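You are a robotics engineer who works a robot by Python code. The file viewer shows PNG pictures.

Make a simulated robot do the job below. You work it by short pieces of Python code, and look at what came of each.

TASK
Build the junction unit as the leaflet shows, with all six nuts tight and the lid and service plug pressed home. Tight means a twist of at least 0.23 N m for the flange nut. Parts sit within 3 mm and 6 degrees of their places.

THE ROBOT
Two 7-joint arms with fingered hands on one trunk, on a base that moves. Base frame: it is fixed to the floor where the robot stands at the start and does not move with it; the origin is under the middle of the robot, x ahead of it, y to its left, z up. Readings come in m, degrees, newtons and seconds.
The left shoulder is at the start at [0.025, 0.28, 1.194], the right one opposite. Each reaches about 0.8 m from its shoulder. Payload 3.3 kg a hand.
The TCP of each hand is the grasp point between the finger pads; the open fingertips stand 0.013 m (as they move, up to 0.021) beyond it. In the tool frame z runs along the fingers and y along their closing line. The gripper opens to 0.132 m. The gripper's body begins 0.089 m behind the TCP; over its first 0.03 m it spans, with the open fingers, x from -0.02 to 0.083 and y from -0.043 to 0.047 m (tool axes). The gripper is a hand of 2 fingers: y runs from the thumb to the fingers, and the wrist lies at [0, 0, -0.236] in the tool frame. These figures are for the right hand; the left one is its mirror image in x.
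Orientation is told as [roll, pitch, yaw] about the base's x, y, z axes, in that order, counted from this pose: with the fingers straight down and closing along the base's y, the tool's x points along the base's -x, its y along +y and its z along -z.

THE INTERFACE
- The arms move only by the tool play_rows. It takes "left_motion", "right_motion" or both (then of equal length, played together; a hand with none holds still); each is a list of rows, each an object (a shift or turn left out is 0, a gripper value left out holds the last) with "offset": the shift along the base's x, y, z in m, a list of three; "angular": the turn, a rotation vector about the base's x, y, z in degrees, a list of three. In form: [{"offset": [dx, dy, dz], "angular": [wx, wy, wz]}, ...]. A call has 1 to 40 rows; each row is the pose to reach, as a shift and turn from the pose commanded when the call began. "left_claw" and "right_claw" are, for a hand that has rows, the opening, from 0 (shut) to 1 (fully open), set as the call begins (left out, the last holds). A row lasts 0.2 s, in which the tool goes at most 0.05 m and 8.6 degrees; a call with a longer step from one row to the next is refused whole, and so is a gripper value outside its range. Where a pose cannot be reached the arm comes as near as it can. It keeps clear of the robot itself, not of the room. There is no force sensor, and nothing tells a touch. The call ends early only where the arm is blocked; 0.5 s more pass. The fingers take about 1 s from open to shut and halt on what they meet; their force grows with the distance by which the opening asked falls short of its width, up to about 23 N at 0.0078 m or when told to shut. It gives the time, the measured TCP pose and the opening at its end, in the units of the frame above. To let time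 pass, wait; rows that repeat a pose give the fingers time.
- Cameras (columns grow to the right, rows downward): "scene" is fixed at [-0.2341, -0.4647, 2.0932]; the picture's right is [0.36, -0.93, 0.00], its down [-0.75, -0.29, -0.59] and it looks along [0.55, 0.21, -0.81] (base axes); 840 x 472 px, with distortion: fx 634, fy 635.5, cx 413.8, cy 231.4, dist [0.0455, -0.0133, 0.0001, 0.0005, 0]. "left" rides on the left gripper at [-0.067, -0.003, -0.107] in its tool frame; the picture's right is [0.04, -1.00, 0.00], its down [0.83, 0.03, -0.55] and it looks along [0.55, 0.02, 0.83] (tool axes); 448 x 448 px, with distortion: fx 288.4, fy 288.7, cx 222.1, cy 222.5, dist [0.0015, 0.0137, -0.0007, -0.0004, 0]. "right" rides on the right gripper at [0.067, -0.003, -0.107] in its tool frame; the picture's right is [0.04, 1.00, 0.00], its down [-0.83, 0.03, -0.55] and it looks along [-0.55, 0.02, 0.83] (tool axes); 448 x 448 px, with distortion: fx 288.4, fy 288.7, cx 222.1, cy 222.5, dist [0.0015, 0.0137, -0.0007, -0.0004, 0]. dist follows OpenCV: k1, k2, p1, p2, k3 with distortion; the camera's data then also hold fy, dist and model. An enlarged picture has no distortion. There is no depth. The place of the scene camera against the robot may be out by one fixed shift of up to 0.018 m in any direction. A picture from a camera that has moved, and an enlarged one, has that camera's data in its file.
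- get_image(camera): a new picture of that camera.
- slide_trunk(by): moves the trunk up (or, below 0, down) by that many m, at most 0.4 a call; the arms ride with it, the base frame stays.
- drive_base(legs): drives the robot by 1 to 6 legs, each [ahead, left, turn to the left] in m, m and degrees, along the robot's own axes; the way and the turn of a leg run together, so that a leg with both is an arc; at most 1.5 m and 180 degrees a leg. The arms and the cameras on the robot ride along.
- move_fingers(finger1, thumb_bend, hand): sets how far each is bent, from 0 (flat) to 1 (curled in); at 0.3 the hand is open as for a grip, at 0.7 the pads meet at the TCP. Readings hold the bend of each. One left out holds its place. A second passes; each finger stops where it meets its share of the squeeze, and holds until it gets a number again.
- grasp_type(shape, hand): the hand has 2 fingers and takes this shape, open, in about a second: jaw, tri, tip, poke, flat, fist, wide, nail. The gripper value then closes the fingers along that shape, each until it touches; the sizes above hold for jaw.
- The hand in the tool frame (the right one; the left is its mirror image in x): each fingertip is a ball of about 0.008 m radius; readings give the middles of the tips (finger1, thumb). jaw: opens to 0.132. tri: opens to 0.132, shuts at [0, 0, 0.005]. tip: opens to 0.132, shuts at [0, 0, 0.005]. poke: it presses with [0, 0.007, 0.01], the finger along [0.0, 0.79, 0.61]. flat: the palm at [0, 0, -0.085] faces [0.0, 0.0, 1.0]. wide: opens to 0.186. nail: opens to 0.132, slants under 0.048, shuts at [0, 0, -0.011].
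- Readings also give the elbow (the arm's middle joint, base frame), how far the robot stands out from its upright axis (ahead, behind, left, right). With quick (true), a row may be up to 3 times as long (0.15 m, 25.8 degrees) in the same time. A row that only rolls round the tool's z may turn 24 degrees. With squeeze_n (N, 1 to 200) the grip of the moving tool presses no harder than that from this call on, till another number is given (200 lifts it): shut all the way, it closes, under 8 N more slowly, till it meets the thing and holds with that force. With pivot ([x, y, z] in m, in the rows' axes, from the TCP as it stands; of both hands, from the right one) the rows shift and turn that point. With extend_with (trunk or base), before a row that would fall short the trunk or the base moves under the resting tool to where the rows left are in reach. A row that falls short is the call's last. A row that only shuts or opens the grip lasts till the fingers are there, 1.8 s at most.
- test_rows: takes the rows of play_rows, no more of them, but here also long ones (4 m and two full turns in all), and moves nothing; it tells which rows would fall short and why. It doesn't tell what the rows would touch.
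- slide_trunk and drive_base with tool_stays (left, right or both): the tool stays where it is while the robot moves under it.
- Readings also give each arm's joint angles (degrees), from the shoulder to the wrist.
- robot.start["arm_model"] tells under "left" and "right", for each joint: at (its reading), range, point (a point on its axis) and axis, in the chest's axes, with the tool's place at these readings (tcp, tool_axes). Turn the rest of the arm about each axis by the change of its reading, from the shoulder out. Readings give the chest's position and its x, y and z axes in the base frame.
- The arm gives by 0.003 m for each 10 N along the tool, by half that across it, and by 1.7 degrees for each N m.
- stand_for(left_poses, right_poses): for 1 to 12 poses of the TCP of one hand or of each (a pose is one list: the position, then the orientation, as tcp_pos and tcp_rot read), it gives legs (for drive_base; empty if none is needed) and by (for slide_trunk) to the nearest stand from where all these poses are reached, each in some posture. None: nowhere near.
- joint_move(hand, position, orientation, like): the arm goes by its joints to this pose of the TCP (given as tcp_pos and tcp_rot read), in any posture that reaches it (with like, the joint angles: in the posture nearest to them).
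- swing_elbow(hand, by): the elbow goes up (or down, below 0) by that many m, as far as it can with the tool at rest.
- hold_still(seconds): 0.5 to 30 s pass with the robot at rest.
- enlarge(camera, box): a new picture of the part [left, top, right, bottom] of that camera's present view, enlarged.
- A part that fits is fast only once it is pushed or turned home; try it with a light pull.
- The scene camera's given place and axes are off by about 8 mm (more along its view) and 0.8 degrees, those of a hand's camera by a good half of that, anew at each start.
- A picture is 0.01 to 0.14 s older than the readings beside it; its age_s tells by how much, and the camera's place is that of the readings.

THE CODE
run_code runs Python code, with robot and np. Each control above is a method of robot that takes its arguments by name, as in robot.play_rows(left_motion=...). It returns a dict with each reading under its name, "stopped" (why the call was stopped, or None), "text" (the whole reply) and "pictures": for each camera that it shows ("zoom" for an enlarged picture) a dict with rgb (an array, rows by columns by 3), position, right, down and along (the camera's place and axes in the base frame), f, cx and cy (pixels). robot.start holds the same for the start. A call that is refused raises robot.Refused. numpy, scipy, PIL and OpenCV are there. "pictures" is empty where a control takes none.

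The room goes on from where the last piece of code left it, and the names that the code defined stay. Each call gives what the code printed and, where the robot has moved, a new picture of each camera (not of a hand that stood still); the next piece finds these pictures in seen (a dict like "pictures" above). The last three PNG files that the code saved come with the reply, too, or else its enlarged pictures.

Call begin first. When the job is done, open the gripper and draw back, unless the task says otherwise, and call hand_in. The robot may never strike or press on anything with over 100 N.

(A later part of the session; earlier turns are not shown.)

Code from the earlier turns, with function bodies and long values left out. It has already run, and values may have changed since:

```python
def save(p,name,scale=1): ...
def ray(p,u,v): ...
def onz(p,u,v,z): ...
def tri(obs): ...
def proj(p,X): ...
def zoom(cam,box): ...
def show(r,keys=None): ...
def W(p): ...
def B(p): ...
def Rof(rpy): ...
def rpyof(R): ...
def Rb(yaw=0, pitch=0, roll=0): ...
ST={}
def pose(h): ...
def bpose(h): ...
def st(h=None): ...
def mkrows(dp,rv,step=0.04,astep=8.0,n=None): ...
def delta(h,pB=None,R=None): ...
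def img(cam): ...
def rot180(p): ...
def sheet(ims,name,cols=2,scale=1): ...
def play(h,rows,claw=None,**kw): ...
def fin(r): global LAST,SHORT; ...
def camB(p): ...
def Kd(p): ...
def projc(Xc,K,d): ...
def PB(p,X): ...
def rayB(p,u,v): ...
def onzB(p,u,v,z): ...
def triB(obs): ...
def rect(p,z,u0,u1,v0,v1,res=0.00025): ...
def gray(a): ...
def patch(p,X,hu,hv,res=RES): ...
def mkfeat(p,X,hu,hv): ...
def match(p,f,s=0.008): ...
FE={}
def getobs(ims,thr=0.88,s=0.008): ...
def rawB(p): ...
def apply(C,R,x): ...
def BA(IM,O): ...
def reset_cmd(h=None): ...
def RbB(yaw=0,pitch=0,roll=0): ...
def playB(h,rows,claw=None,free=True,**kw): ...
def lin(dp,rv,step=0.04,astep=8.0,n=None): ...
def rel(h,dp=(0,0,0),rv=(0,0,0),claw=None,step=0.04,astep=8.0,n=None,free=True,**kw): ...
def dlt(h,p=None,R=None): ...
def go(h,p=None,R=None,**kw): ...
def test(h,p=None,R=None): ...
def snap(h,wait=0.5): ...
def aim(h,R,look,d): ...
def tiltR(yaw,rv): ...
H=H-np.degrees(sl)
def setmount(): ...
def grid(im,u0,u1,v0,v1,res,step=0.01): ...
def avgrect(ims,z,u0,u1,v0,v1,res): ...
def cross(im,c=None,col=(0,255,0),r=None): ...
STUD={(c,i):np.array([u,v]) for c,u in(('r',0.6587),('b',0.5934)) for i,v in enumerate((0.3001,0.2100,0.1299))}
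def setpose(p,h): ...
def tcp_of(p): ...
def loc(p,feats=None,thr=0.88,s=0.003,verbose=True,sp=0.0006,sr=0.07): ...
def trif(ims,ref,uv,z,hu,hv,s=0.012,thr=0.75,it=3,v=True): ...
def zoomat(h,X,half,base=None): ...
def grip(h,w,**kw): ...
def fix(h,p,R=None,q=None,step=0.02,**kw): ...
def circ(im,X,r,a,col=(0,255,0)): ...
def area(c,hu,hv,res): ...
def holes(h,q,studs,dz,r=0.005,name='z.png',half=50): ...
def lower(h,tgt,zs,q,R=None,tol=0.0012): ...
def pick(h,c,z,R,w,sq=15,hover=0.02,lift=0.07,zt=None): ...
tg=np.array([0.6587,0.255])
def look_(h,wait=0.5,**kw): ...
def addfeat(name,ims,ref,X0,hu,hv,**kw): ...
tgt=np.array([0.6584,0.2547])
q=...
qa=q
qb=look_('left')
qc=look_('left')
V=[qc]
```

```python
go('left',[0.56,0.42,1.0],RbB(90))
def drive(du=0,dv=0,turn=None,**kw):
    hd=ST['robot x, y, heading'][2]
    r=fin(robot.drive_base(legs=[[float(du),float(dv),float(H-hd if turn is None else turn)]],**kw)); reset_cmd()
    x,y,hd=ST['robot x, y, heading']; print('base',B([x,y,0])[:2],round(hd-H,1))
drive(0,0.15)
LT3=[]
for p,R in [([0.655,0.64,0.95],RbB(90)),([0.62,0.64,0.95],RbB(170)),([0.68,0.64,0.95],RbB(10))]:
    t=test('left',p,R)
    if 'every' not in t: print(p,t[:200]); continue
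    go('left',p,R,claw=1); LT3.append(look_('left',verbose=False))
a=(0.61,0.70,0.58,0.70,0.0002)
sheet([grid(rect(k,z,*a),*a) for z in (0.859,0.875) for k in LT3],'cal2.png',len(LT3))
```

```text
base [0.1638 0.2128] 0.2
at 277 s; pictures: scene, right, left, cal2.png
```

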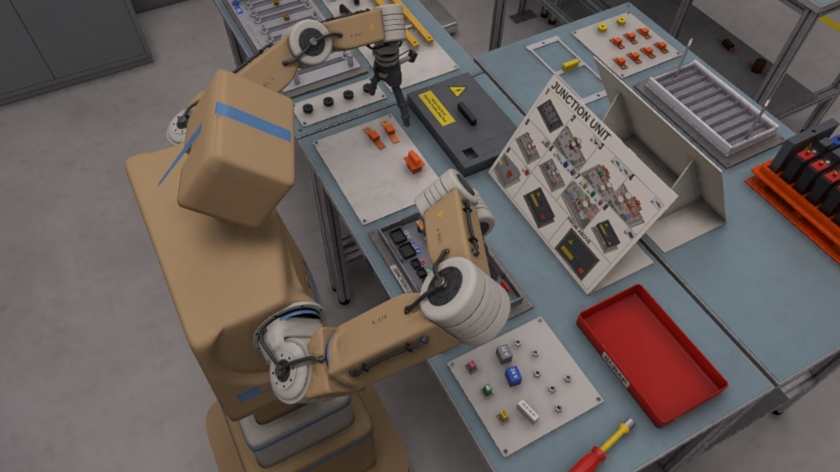

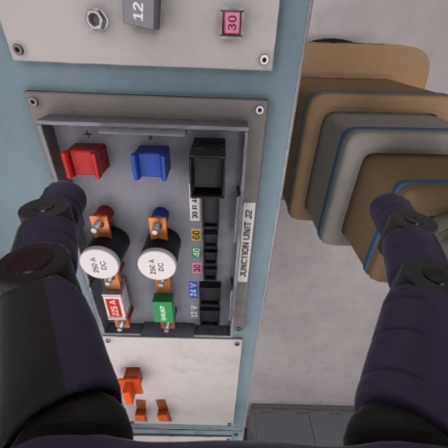

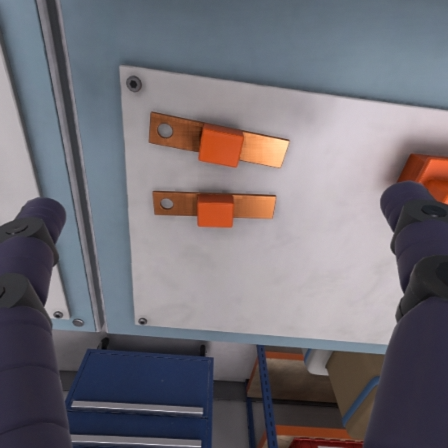

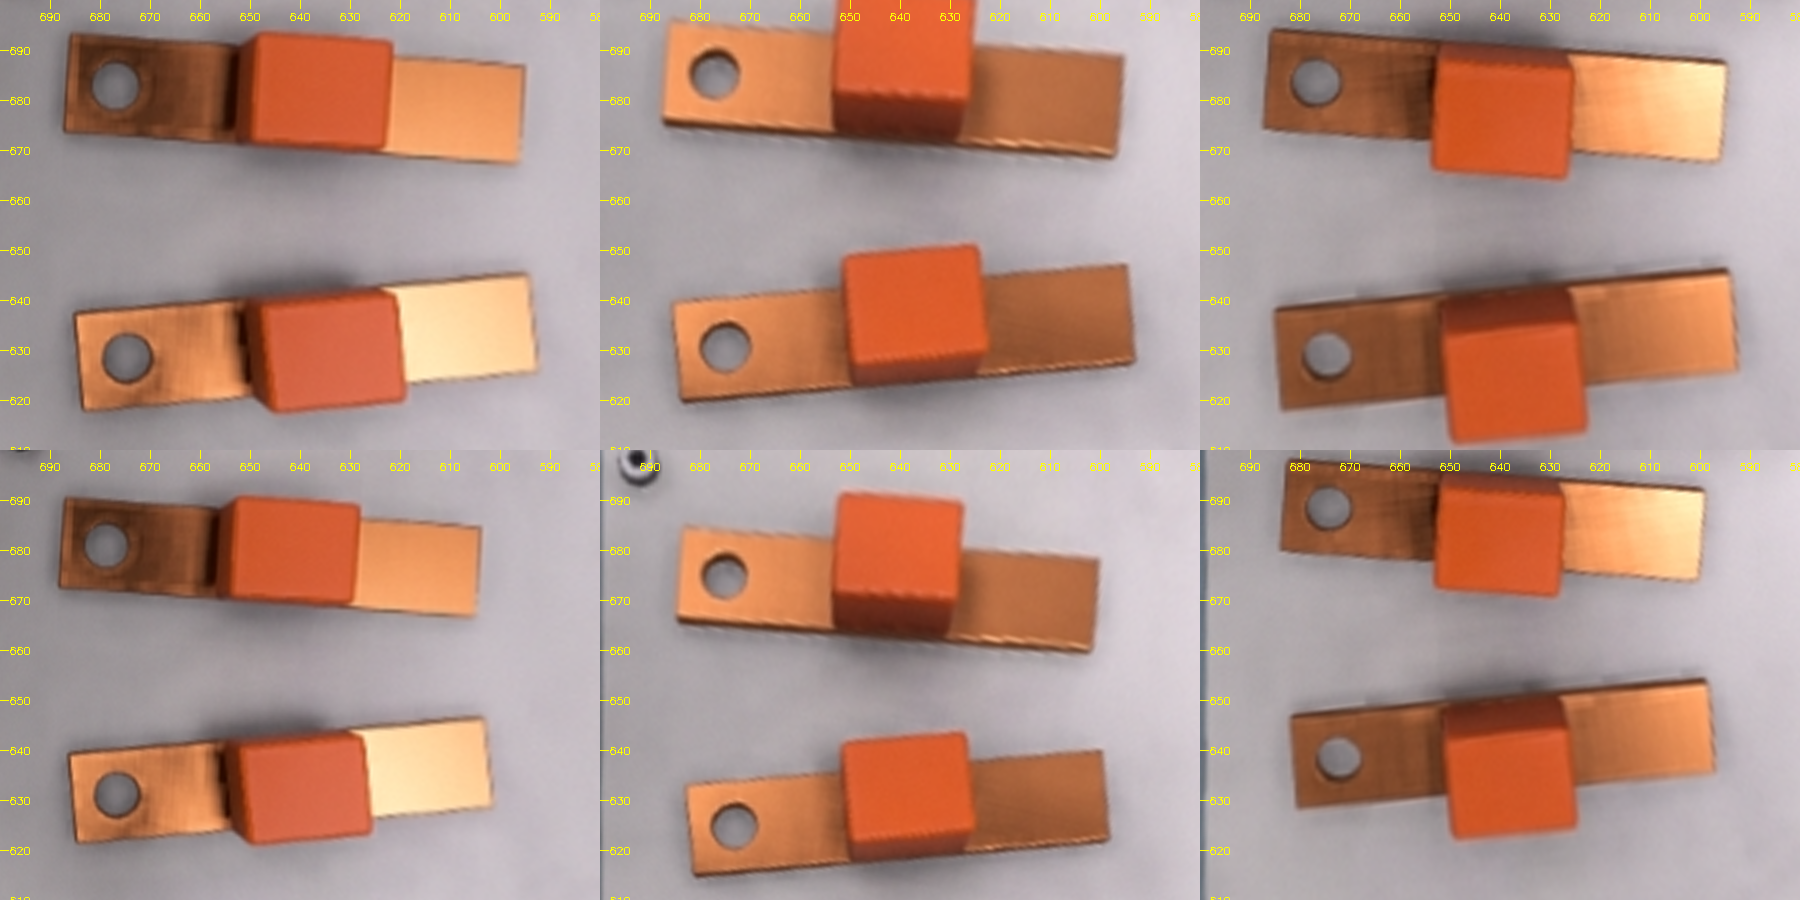

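```python
q0,q1=pick('left',np.array([0.6325,0.6380]),0.8742,RbB(4.85),0.041,sq=12,lift=0.04)
if ST['left_opening']>0.012:
    go('left',[0.56,0.46,0.914],RbB(0),step=0.03); q=look_('left')
    zz_=tcp_of(q0)[0][2]
    fix('left',[0.56,0.46,zz_+0.004],None,q,step=0.008); q=look_('left')
    fix('left',[0.56,0.46,zz_-0.0003],None,q,step=0.002,free=False); q2=look_('left')
    grip('left',0.04); rel('left',[0,0,0.05],step=0.02); q3=look_('left')
    a=area([0.56,0.46],0.03,0.06,0.00015); save(grid(rect(q3,0.859,*a),*a),'z.png')
    q0,q1=pick('left',np.array([0.6812,0.640]),0.8732,RbB(90-3.9),0.036,sq=12,lift=0.09)
```

```text
loc 0  tcp [0.6307 0.6396 0.8937] [0.17 0.02 4.49] vs cmd mm [-1.3  1.7  1. ]
loc 0  tcp [0.6337 0.6355 0.8748] [0.13 0.08 5.02] vs cmd mm [-0.1 -0.8  0.6]
loc 0  tcp [0.6337 0.6379 0.8738] [-0.04  0.07  4.96] vs cmd mm [ 0.7 -0.2  0.1]
opening 0.0217
opening 0.0217
loc 0  tcp [0.5569 0.4594 0.9124] [-0.05 -0.01 -0.12] vs cmd mm [-3.1 -0.6 -1.4]
loc 0  tcp [0.5625 0.46   0.8794] [ 0.1   0.13 -0.08] vs cmd mm [-0.4 -0.5  0.2]
loc 0  tcp [0.5603 0.4591 0.8733] [ 0.01  0.01 -0.09] vs cmd mm [-0.1 -1.5  0. ]
loc 0  tcp [0.5605 0.4596 0.9228] [ 0.    0.02 -0.05] vs cmd mm [ 0.1 -0.9 -0.4]
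loc 0  tcp [0.6817 0.6403 0.8951] [-0.18  0.22 86.05] vs cmd mm [ 0.9 -0.4  1.5]
loc 0  tcp [0.6803 0.64   0.8732] [-0.13 -0.29 85.94] vs cmd mm [-0.1 -0.3  0.4]
loc 0  tcp [0.6821 0.6399 0.8737] [-0.17 -0.25 86.07] vs cmd mm [ 1.1 -0.5  0.9]
opening 0.017
opening 0.017
at 308 s; pictures: scene, left, z.png, pick.png
```

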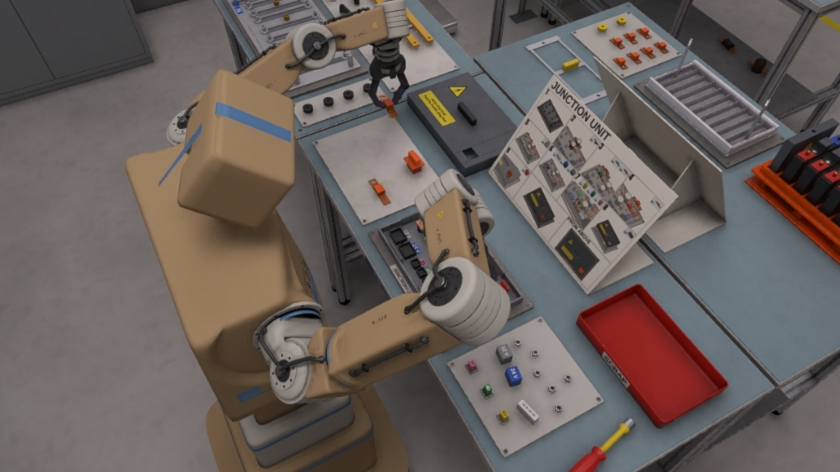

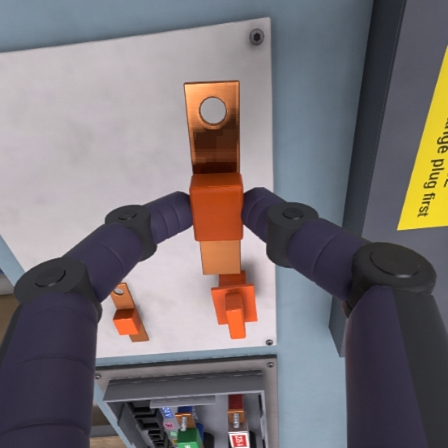

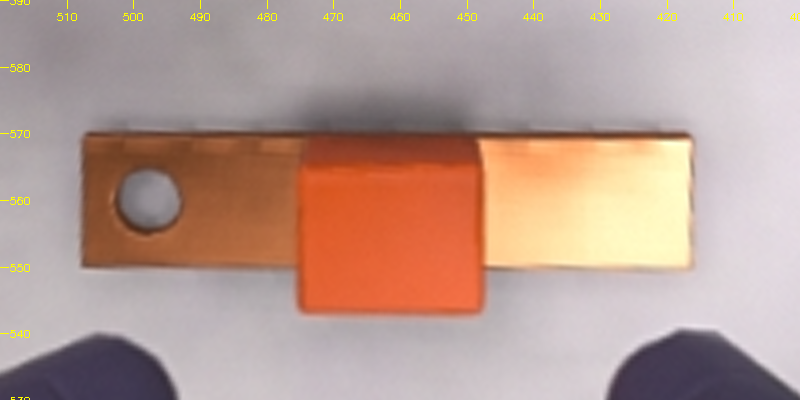

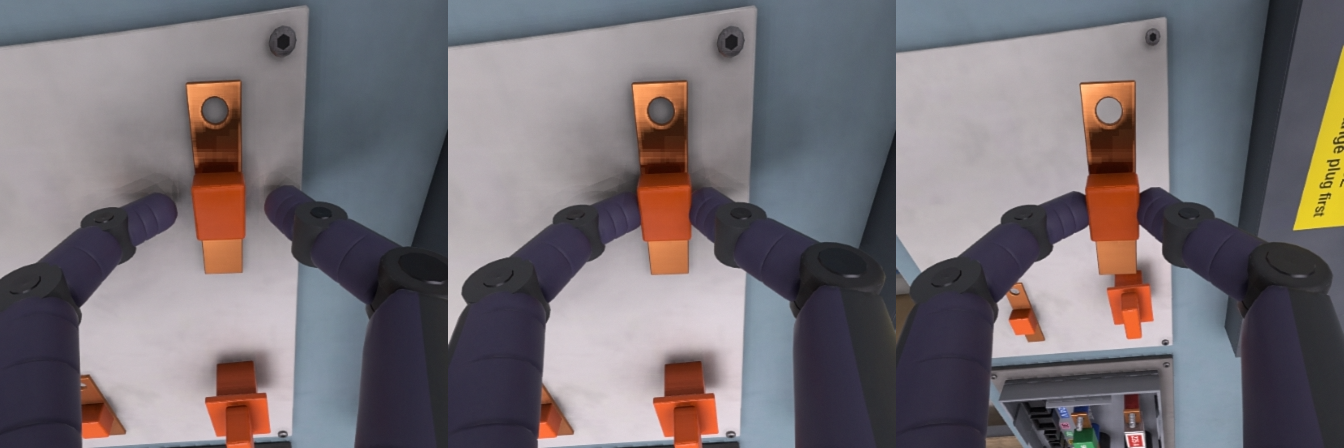

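```python
go('left',[0.60,0.50,0.985],RbB(90),step=0.03)
drive(0,-0.24)
tg=np.array([0.6587,0.1299-0.037])
print(test('left',[*tg,0.905],RbB(90)))
go('left',[*tg,0.96],RbB(90),step=0.03)
q=look_('left'); fix('left',[*tg,0.928],RbB(90),q,step=0.008)
q=look_('left'); print(q['used']); holes('left',q,[STUD['r',2],[0.6587,0.052]],0.0145)
```

```text
base [ 0.1655 -0.032 ] -0.2
every row is in reach
loc 2 maxerr 0.05 tcp [0.6588 0.0899 0.9608] [ 0.04  0.   90.21] vs cmd mm [-0.4 -1.4  0.6]
loc 1 maxerr 0.01 tcp [0.6575 0.0934 0.9279] [ 0.04 -0.03 90.17] vs cmd mm [-1.2 -0.6  0.6]
['W40']
at 316 s; pictures: scene, right, left, z.png
```

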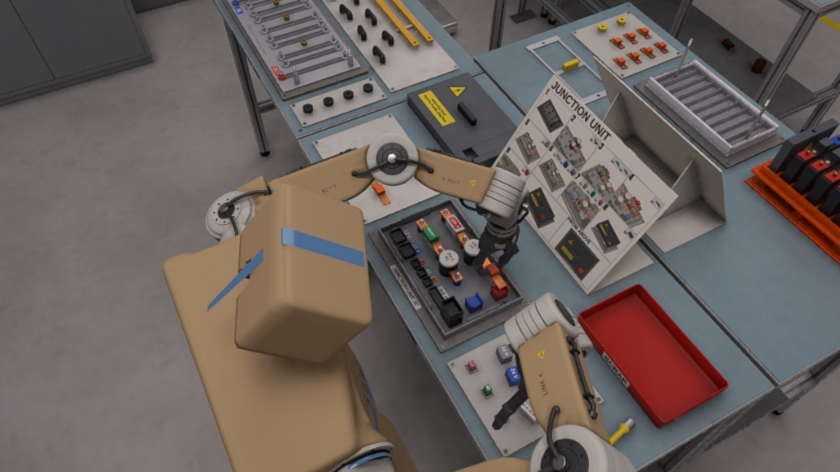

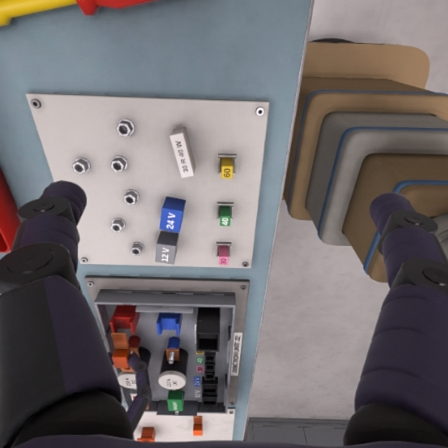

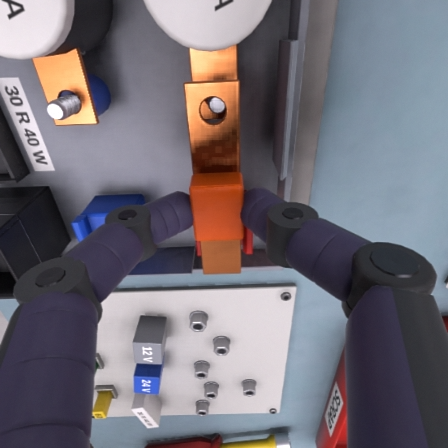

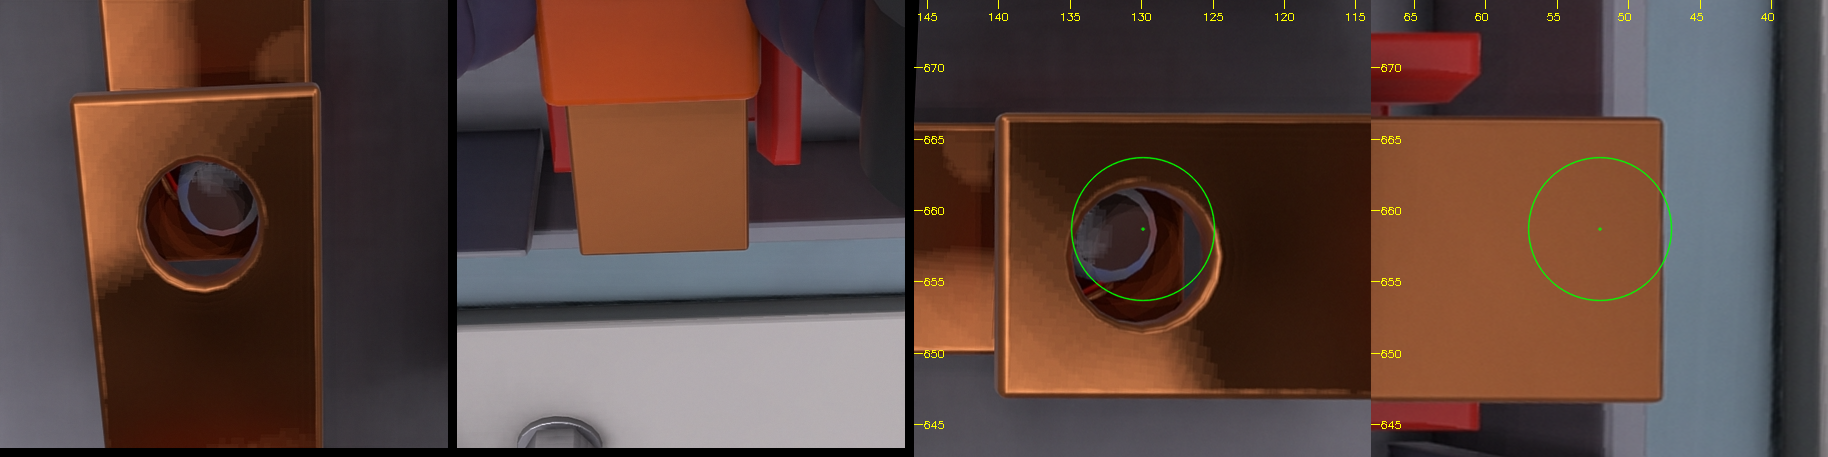

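```python
tgt=np.array([0.6592,0.0937])
q=lower('left',tgt,[0.924,0.915],q,RbB(90.3))
holes('left',q,[STUD['r',2],[0.6587,0.052]],0.0138)
```

```text
loc 1 maxerr 0.01 tcp [0.6604 0.0953 0.9256] [ 0.   -0.04 90.21] vs cmd mm [0.  1.  2.2]
off by [-0.0012 -0.0016]
at 318 s; pictures: scene, left, z.png
```

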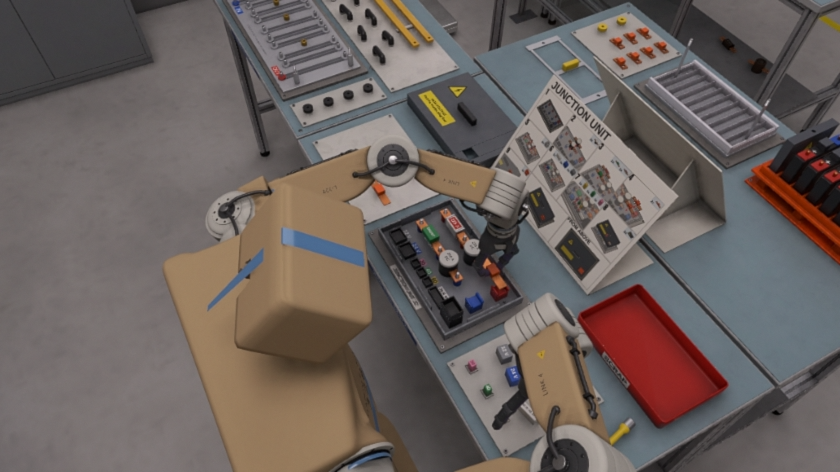

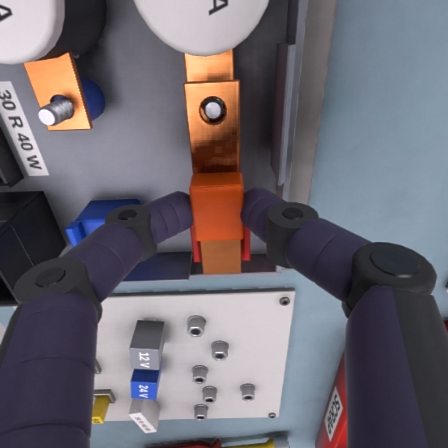

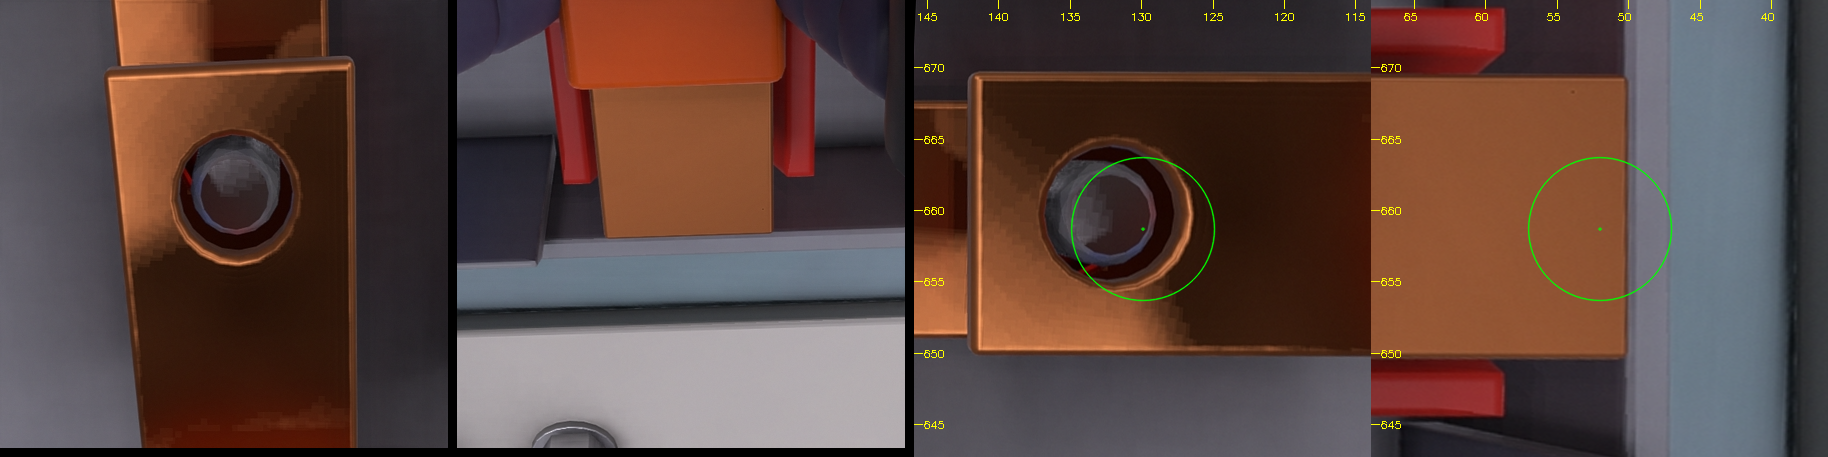

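```python
rel('left',[-0.0004,-0.0006,0]); rel('left',[0,0,-0.013],step=0.003,free=False); q=look_('left')
holes('left',q,[STUD['r',2],[0.6587,0.052]],0.0138)
```

```text
loc 0  tcp [0.6597 0.0935 0.9126] [ 0.03 -0.07 90.09] vs cmd mm [-0.3 -0.2  2.3]
at 320 s; pictures: scene, left, z.png
```

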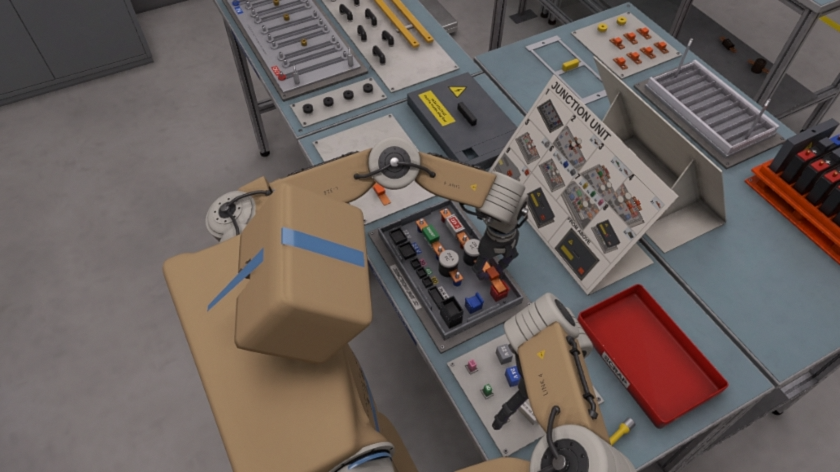

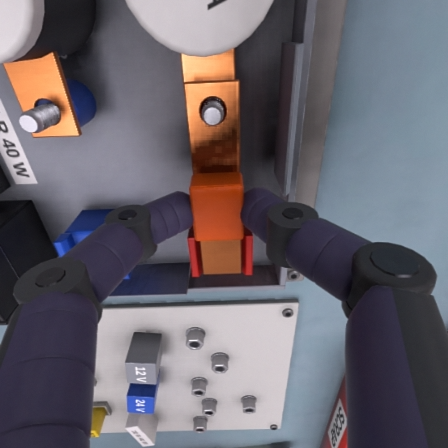

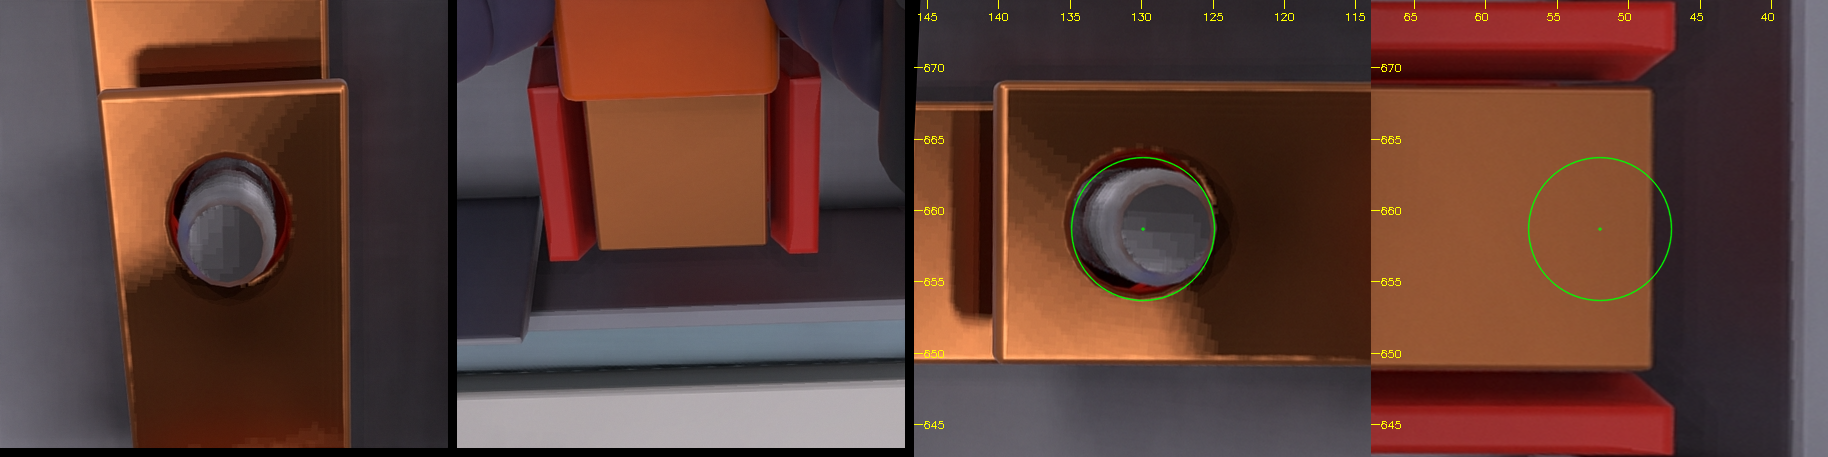

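```python
rel('left',[0,0,-0.004],step=0.002,free=False); q=look_('left')
for k in range(2): rel('left',[0,0,-0.0016],free=False); q=look_('left')
qa=q
grip('left',0.028); qb=look_('left'); rel('left',[0,0,0.06],step=0.012); qc=look_('left')
sheet([qa,qb,qc],'cal.png',3)
print(test('left',[0.56,0.4608,0.873],RbB(90)))
q0,q1=pick('left',np.array([0.560,0.4608]),0.8732,RbB(89.8),0.036,sq=12,lift=0.09,zt=0.965)
tg=np.array([0.5934,0.1299-0.037])
go('left',[*tg,0.96],RbB(90),step=0.03)
q=look_('left'); fix('left',[*tg,0.928],RbB(90),q,step=0.008)
q=look_('left'); print(q['used']); holes('left',q,[STUD['b',2],[0.5934,0.052]],0.0138)
```

```text
loc 0  tcp [0.6587 0.0929 0.9084] [ 0.11  0.   90.22] vs cmd mm [-1.3 -0.8  2. ]
loc 0  tcp [0.6592 0.0925 0.9051] [ 0.11 -0.04 90.15] vs cmd mm [-0.8 -1.1  0.3]
loc 0  tcp [0.6601 0.0932 0.9055] [ 0.03 -0.06 90.17] vs cmd mm [ 0.  -0.5  2.3]
loc 0  tcp [0.6604 0.0928 0.9036] [-0.07 -0.02 90.24] vs cmd mm [ 0.4 -0.9  0.4]
loc 2 maxerr 0.03 tcp [0.6581 0.0939 0.9641] [ 0.03  0.04 90.11] vs cmd mm [-1.5  0.4  0.5]
every row is in reach
loc 1 maxerr 0.02 tcp [0.5607 0.462  0.8935] [ 0.32  0.14 90.07] vs cmd mm [-0.2  1.4  1.3]
loc 0  tcp [0.5591 0.4588 0.873 ] [-0.29 -0.07 89.47] vs cmd mm [-1.1 -0.6  0.1]
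loc 0  tcp [0.5615 0.4603 0.8734] [-0.27 -0.04 89.49] vs cmd mm [ 0.6 -0.5  0.3]
opening 0.0182
opening 0.0182
loc 2 maxerr 0.06 tcp [0.594  0.0918 0.9618] [-0.16 -0.28 90.07] vs cmd mm [ 0.7 -0.9  1.5]
loc 2 maxerr 0.04 tcp [0.5931 0.0949 0.9279] [ 0.18  0.25 90.04] vs cmd mm [0.3 1.  1.5]
['R30', 'W40']
at 346 s; pictures: scene, left, cal.png, pick.png, z.png
```

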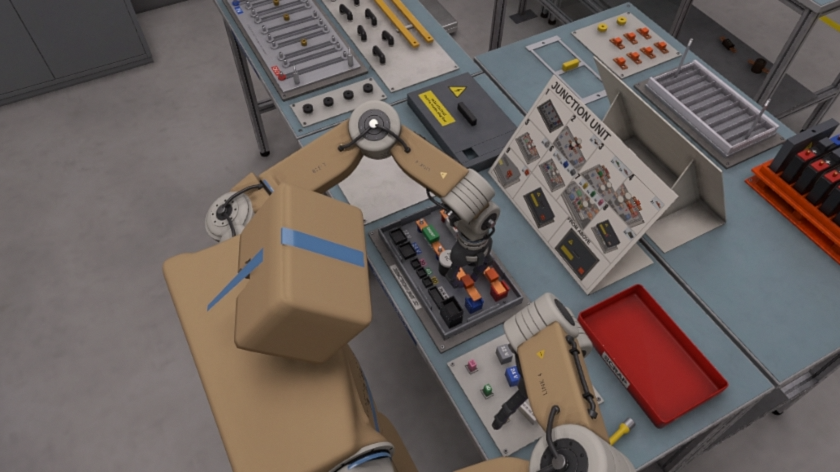

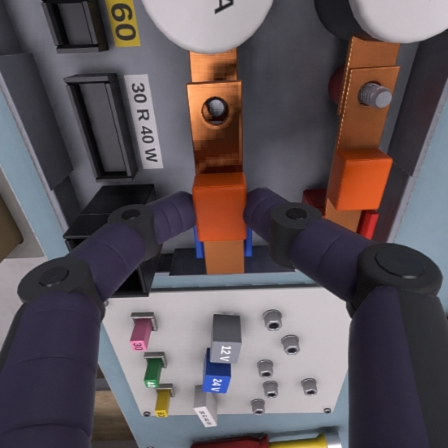

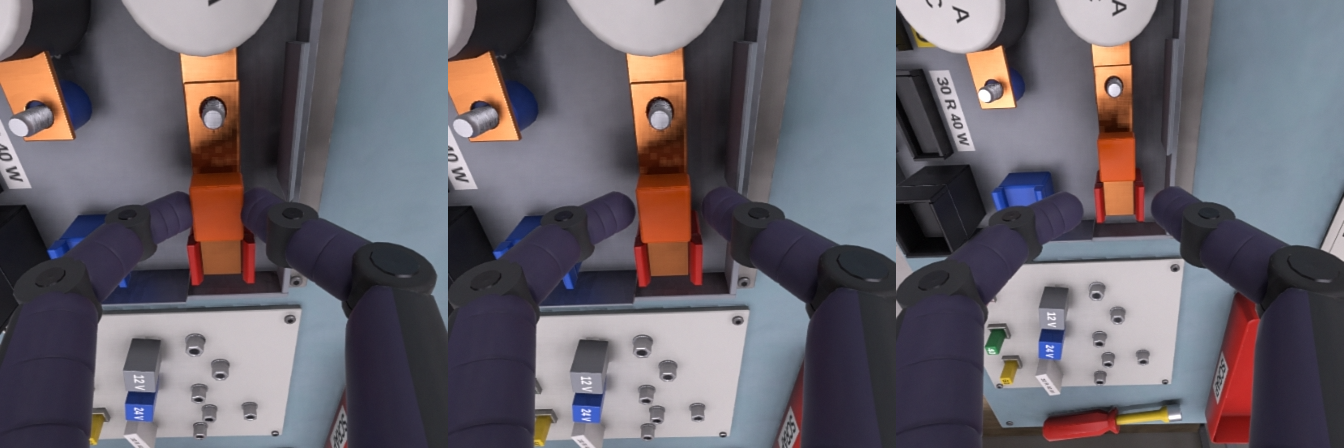

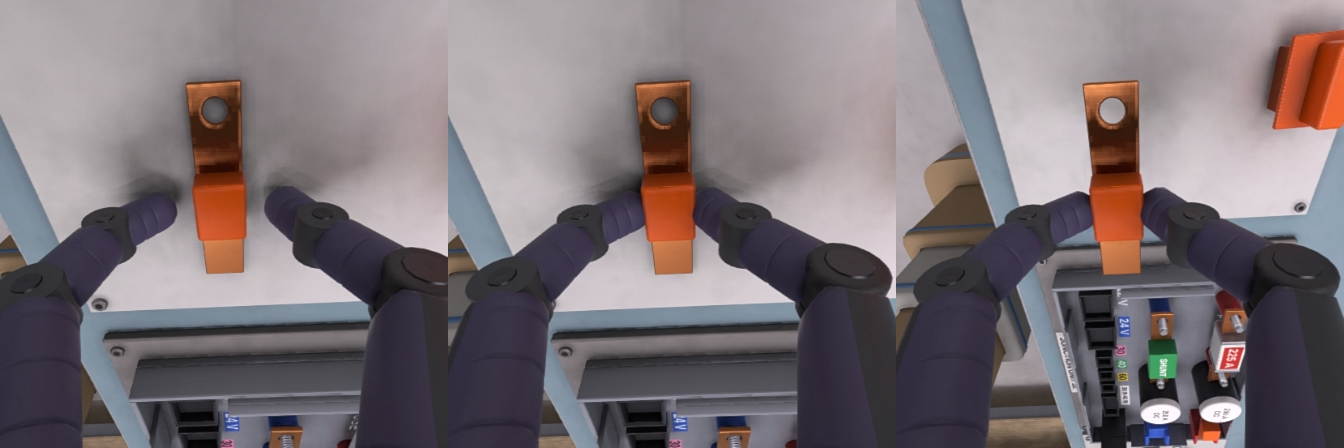

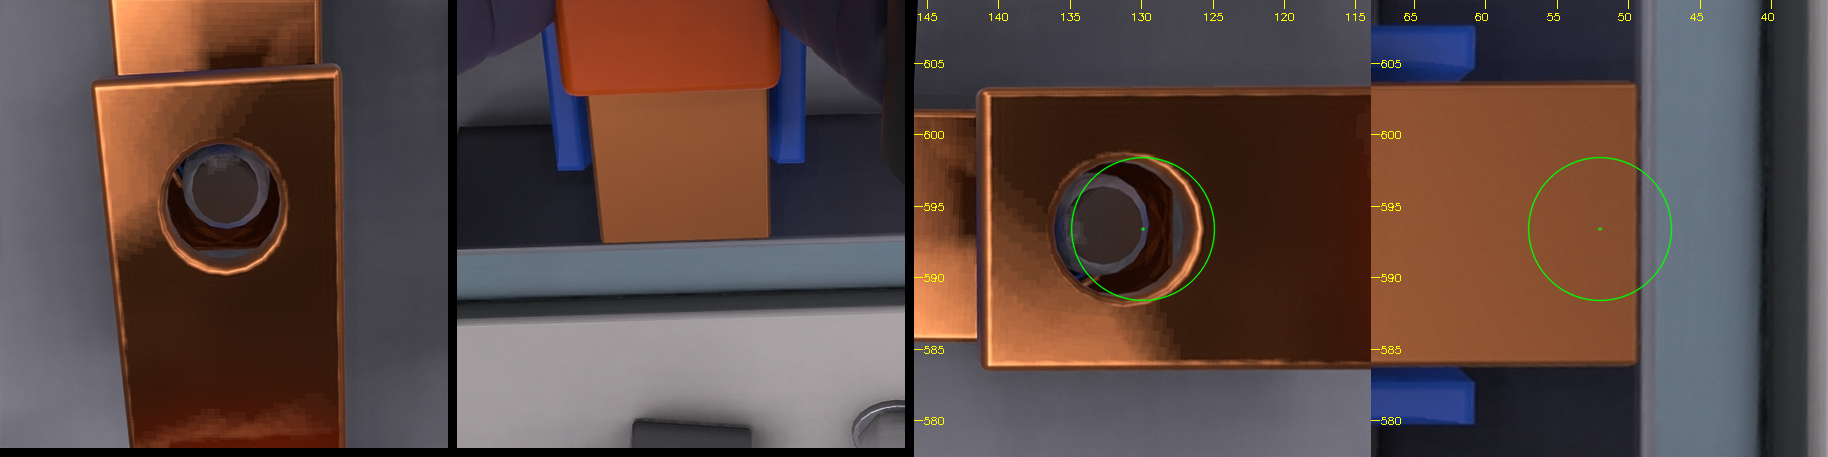

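```python
rel('left',[0,-0.0004,-0.015],step=0.003,free=False); q=look_('left')
holes('left',q,[STUD['b',2],[0.5934,0.052]],0.0138)
```

```text
loc 2 maxerr 0.04 tcp [0.5919 0.0936 0.9119] [ 0.19  0.16 90.  ] vs cmd mm [-0.9  0.1  0.5]
at 348 s; pictures: scene, left, z.png
```

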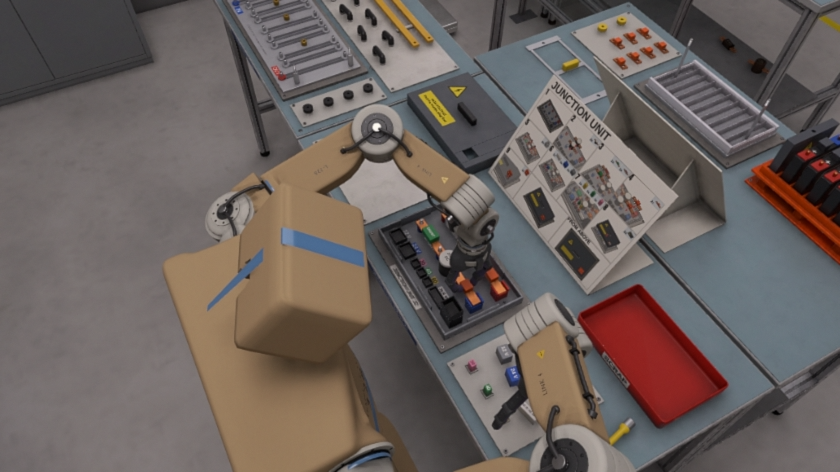

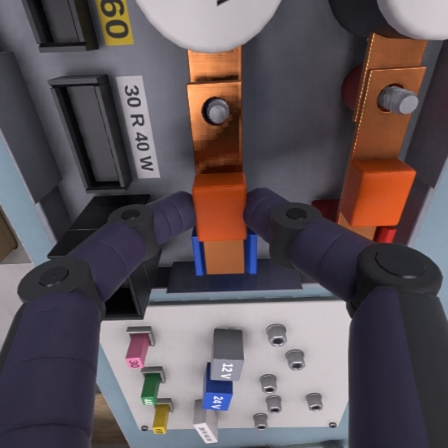

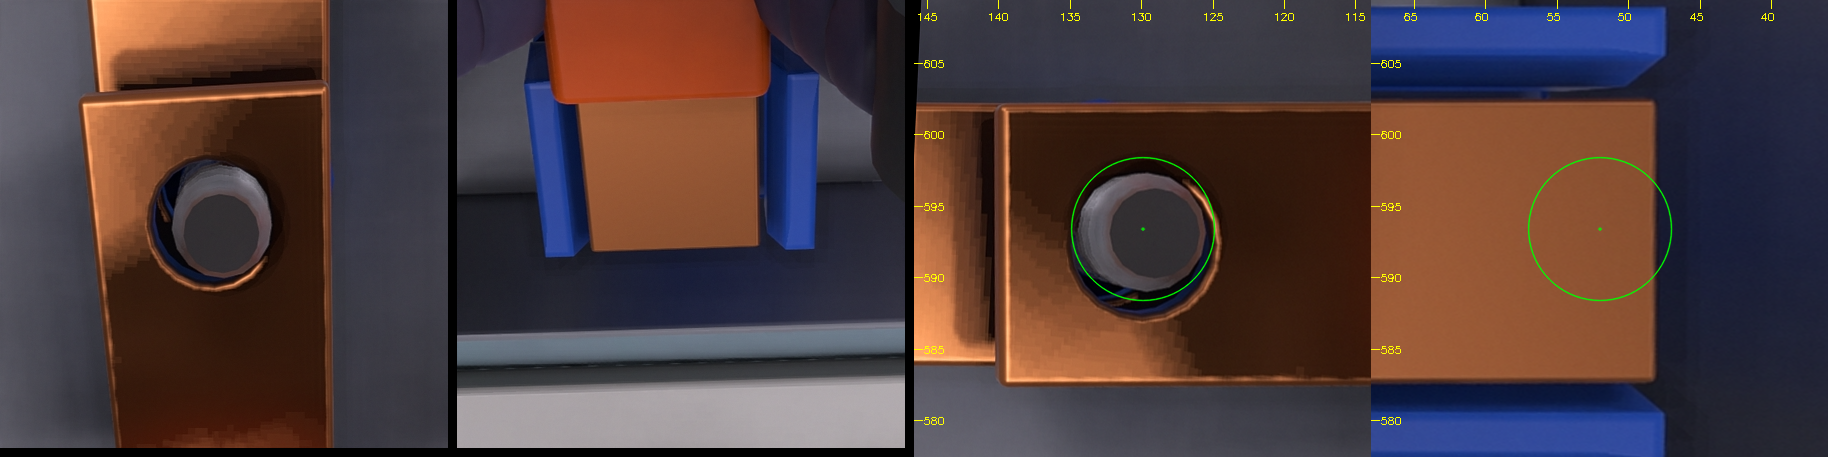

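```python
rel('left',[0.0008,0,-0.004],step=0.002,free=False); q=look_('left')
for k in range(2): rel('left',[0,0,-0.0016],free=False); q=look_('left')
grip('left',0.028); rel('left',[0,0,0.06],step=0.012); qc=look_('left')
V=[qc]
for p,R in [([0.62,0.13,0.975],RbB(90)),([0.56,0.11,0.975],RbB(170)),([0.62,0.11,0.975],RbB(20)),([0.56,0.2,0.985],RbB(180))]:
    go('left',p,R,claw=1); V.append(look_('left'))
sheet(V,'cal.png',3)
a=(0.57,0.685,0.03,0.16,0.0002)
sheet([grid(avgrect(V,z,*a),*a) for z in (0.8915,0.9075)],'cal2.png',2)
```

```text
loc 2 maxerr 0.06 tcp [0.5935 0.0942 0.9081] [ 0.24  0.32 90.04] vs cmd mm [-0.1  0.7  0.7]
loc 2 maxerr 0.02 tcp [0.5938 0.0941 0.9071] [ 0.23  0.24 90.  ] vs cmd mm [0.2 0.6 1.2]
loc 2 maxerr 0.03 tcp [0.5939 0.0939 0.9061] [ 0.23  0.22 89.95] vs cmd mm [0.3 0.4 1.9]
loc 2 maxerr 0.05 tcp [0.5936 0.0928 0.964 ] [ 0.18  0.26 90.07] vs cmd mm [-0.  -0.5 -0.3]
loc 5 maxerr 0.08 tcp [0.6193 0.1304 0.9754] [ 0.12  0.2  90.05] vs cmd mm [-0.6  0.4  0.4]
loc 7 maxerr 0.13 tcp [0.5599 0.111  0.9761] [ -0.02  -0.06 169.93] vs cmd mm [-0.2  1.   1.1]
loc 4 maxerr 0.05 tcp [0.6207 0.1109 0.9758] [-0.18 -0.03 19.86] vs cmd mm [0.7 0.9 0.8]
loc 11 maxerr 0.10 tcp [0.5592 0.1991 0.9854] [ -0.1    0.11 179.77] vs cmd mm [-0.7 -0.9  0.4]
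at 369 s; pictures: scene, left, cal.png, cal2.png
```

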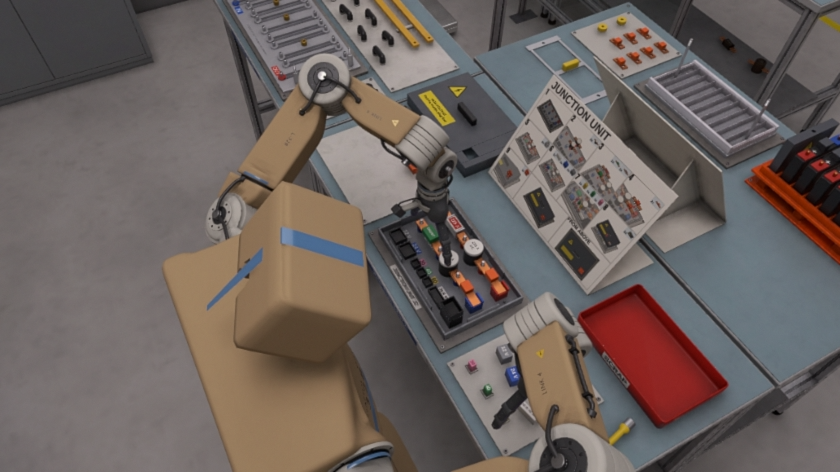

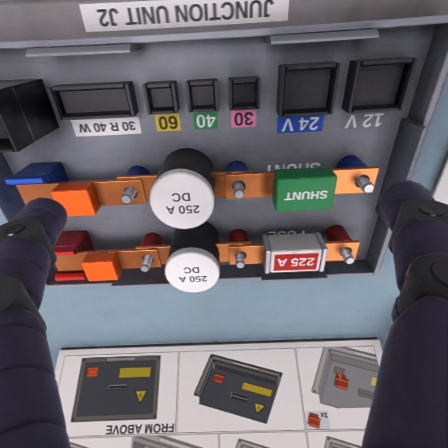

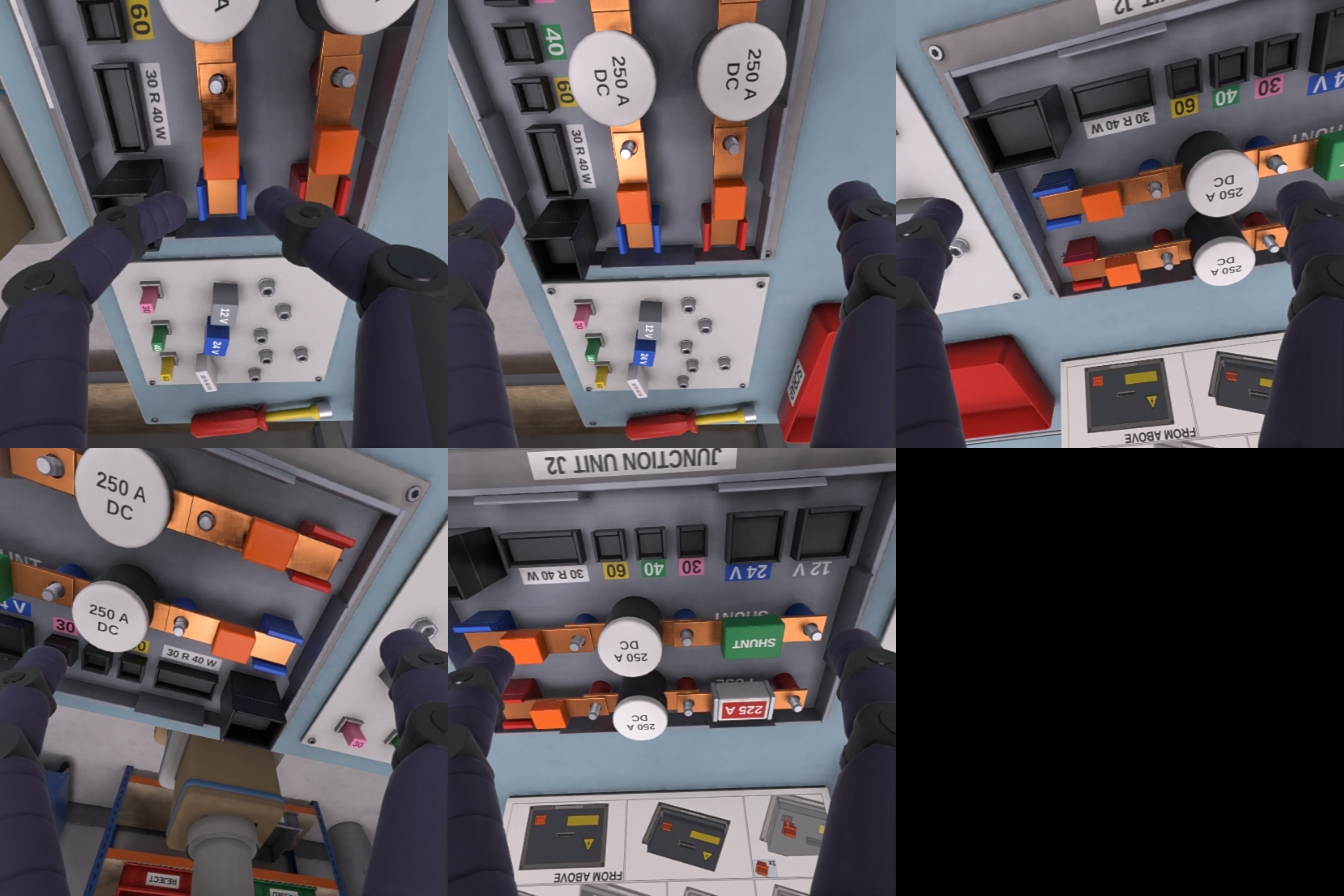

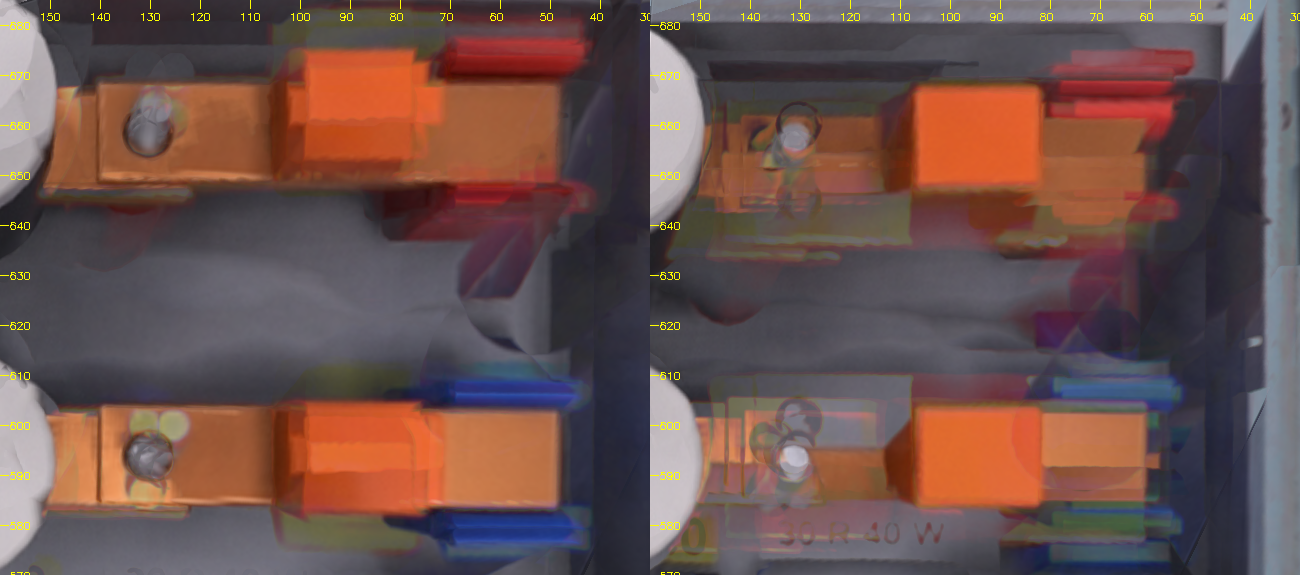

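```python
go('left',[0.50,0.36,1.05],RbB(90))
RT=[]
for p,R in [([0.60,-0.30,0.97],RbB(0)),([0.62,-0.30,0.97],RbB(90)),([0.66,-0.14,0.95],RbB(90)),([0.64,-0.08,0.96],RbB(90)),([0.55,-0.12,0.96],RbB(90)),([0.55,-0.11,0.97],RbB(0)),([0.63,-0.11,0.95],RbB(0)),([0.62,-0.13,0.96],RbB(170))]:
    t=test('right',p,R)
    if 'every' not in t: print(p,t[:200]); continue
    go('right',p,R,claw=1); RT.append(look_('right'))
    if len(RT)==2: zd=[zoomat('right',[0.70,-0.30,0.86],50,RT[-1]),zoomat('right',[0.56,-0.30,0.865],90,RT[-1])]
    if len(RT)==3: zn=zoomat('right',[0.65,-0.13,0.86],70,RT[-1])
sheet(RT,'cal.png',4); sheet(zd+[zn],'z.png',3)
```

```text
loc 0  tcp [ 0.6008 -0.302   0.9696] [-0.4  -0.03  0.07] vs cmd mm [-0.1 -1.4 -0. ]
loc 0  tcp [ 0.6199 -0.3009  0.9704] [ 0.06  0.24 89.81] vs cmd mm [ 0.5 -0.8  0.6]
loc 0  tcp [ 0.6617 -0.1419  0.9491] [ 0.02  0.35 89.79] vs cmd mm [ 1.7 -1.6 -0.8]
[0.64, -0.08, 0.96] right hand would fall short: row 2 (row 2: the arm would meet the robot's body; short by 0.011 m and 0.0 degrees; the last pose is in reach with the trunk moved by 0.05 m; with extend_with the robot l
loc 0  tcp [ 0.5499 -0.1208  0.9606] [ 0.    0.03 90.4 ] vs cmd mm [-0.  -0.5  0.6]
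loc 0  tcp [ 0.5483 -0.1127  0.9691] [-0.19  0.21  0.12] vs cmd mm [-1.5 -2.6 -0.9]
loc 0  tcp [ 0.6314 -0.1091  0.951 ] [-0.13  0.14  0.25] vs cmd mm [1.4 0.7 0.9]
loc 0  tcp [ 0.6193 -0.1296  0.9606] [  0.05  -0.17 170.04] vs cmd mm [-0.3  0.4  0.6]
at 393 s; pictures: scene, right, left, cal.png, z.png
```

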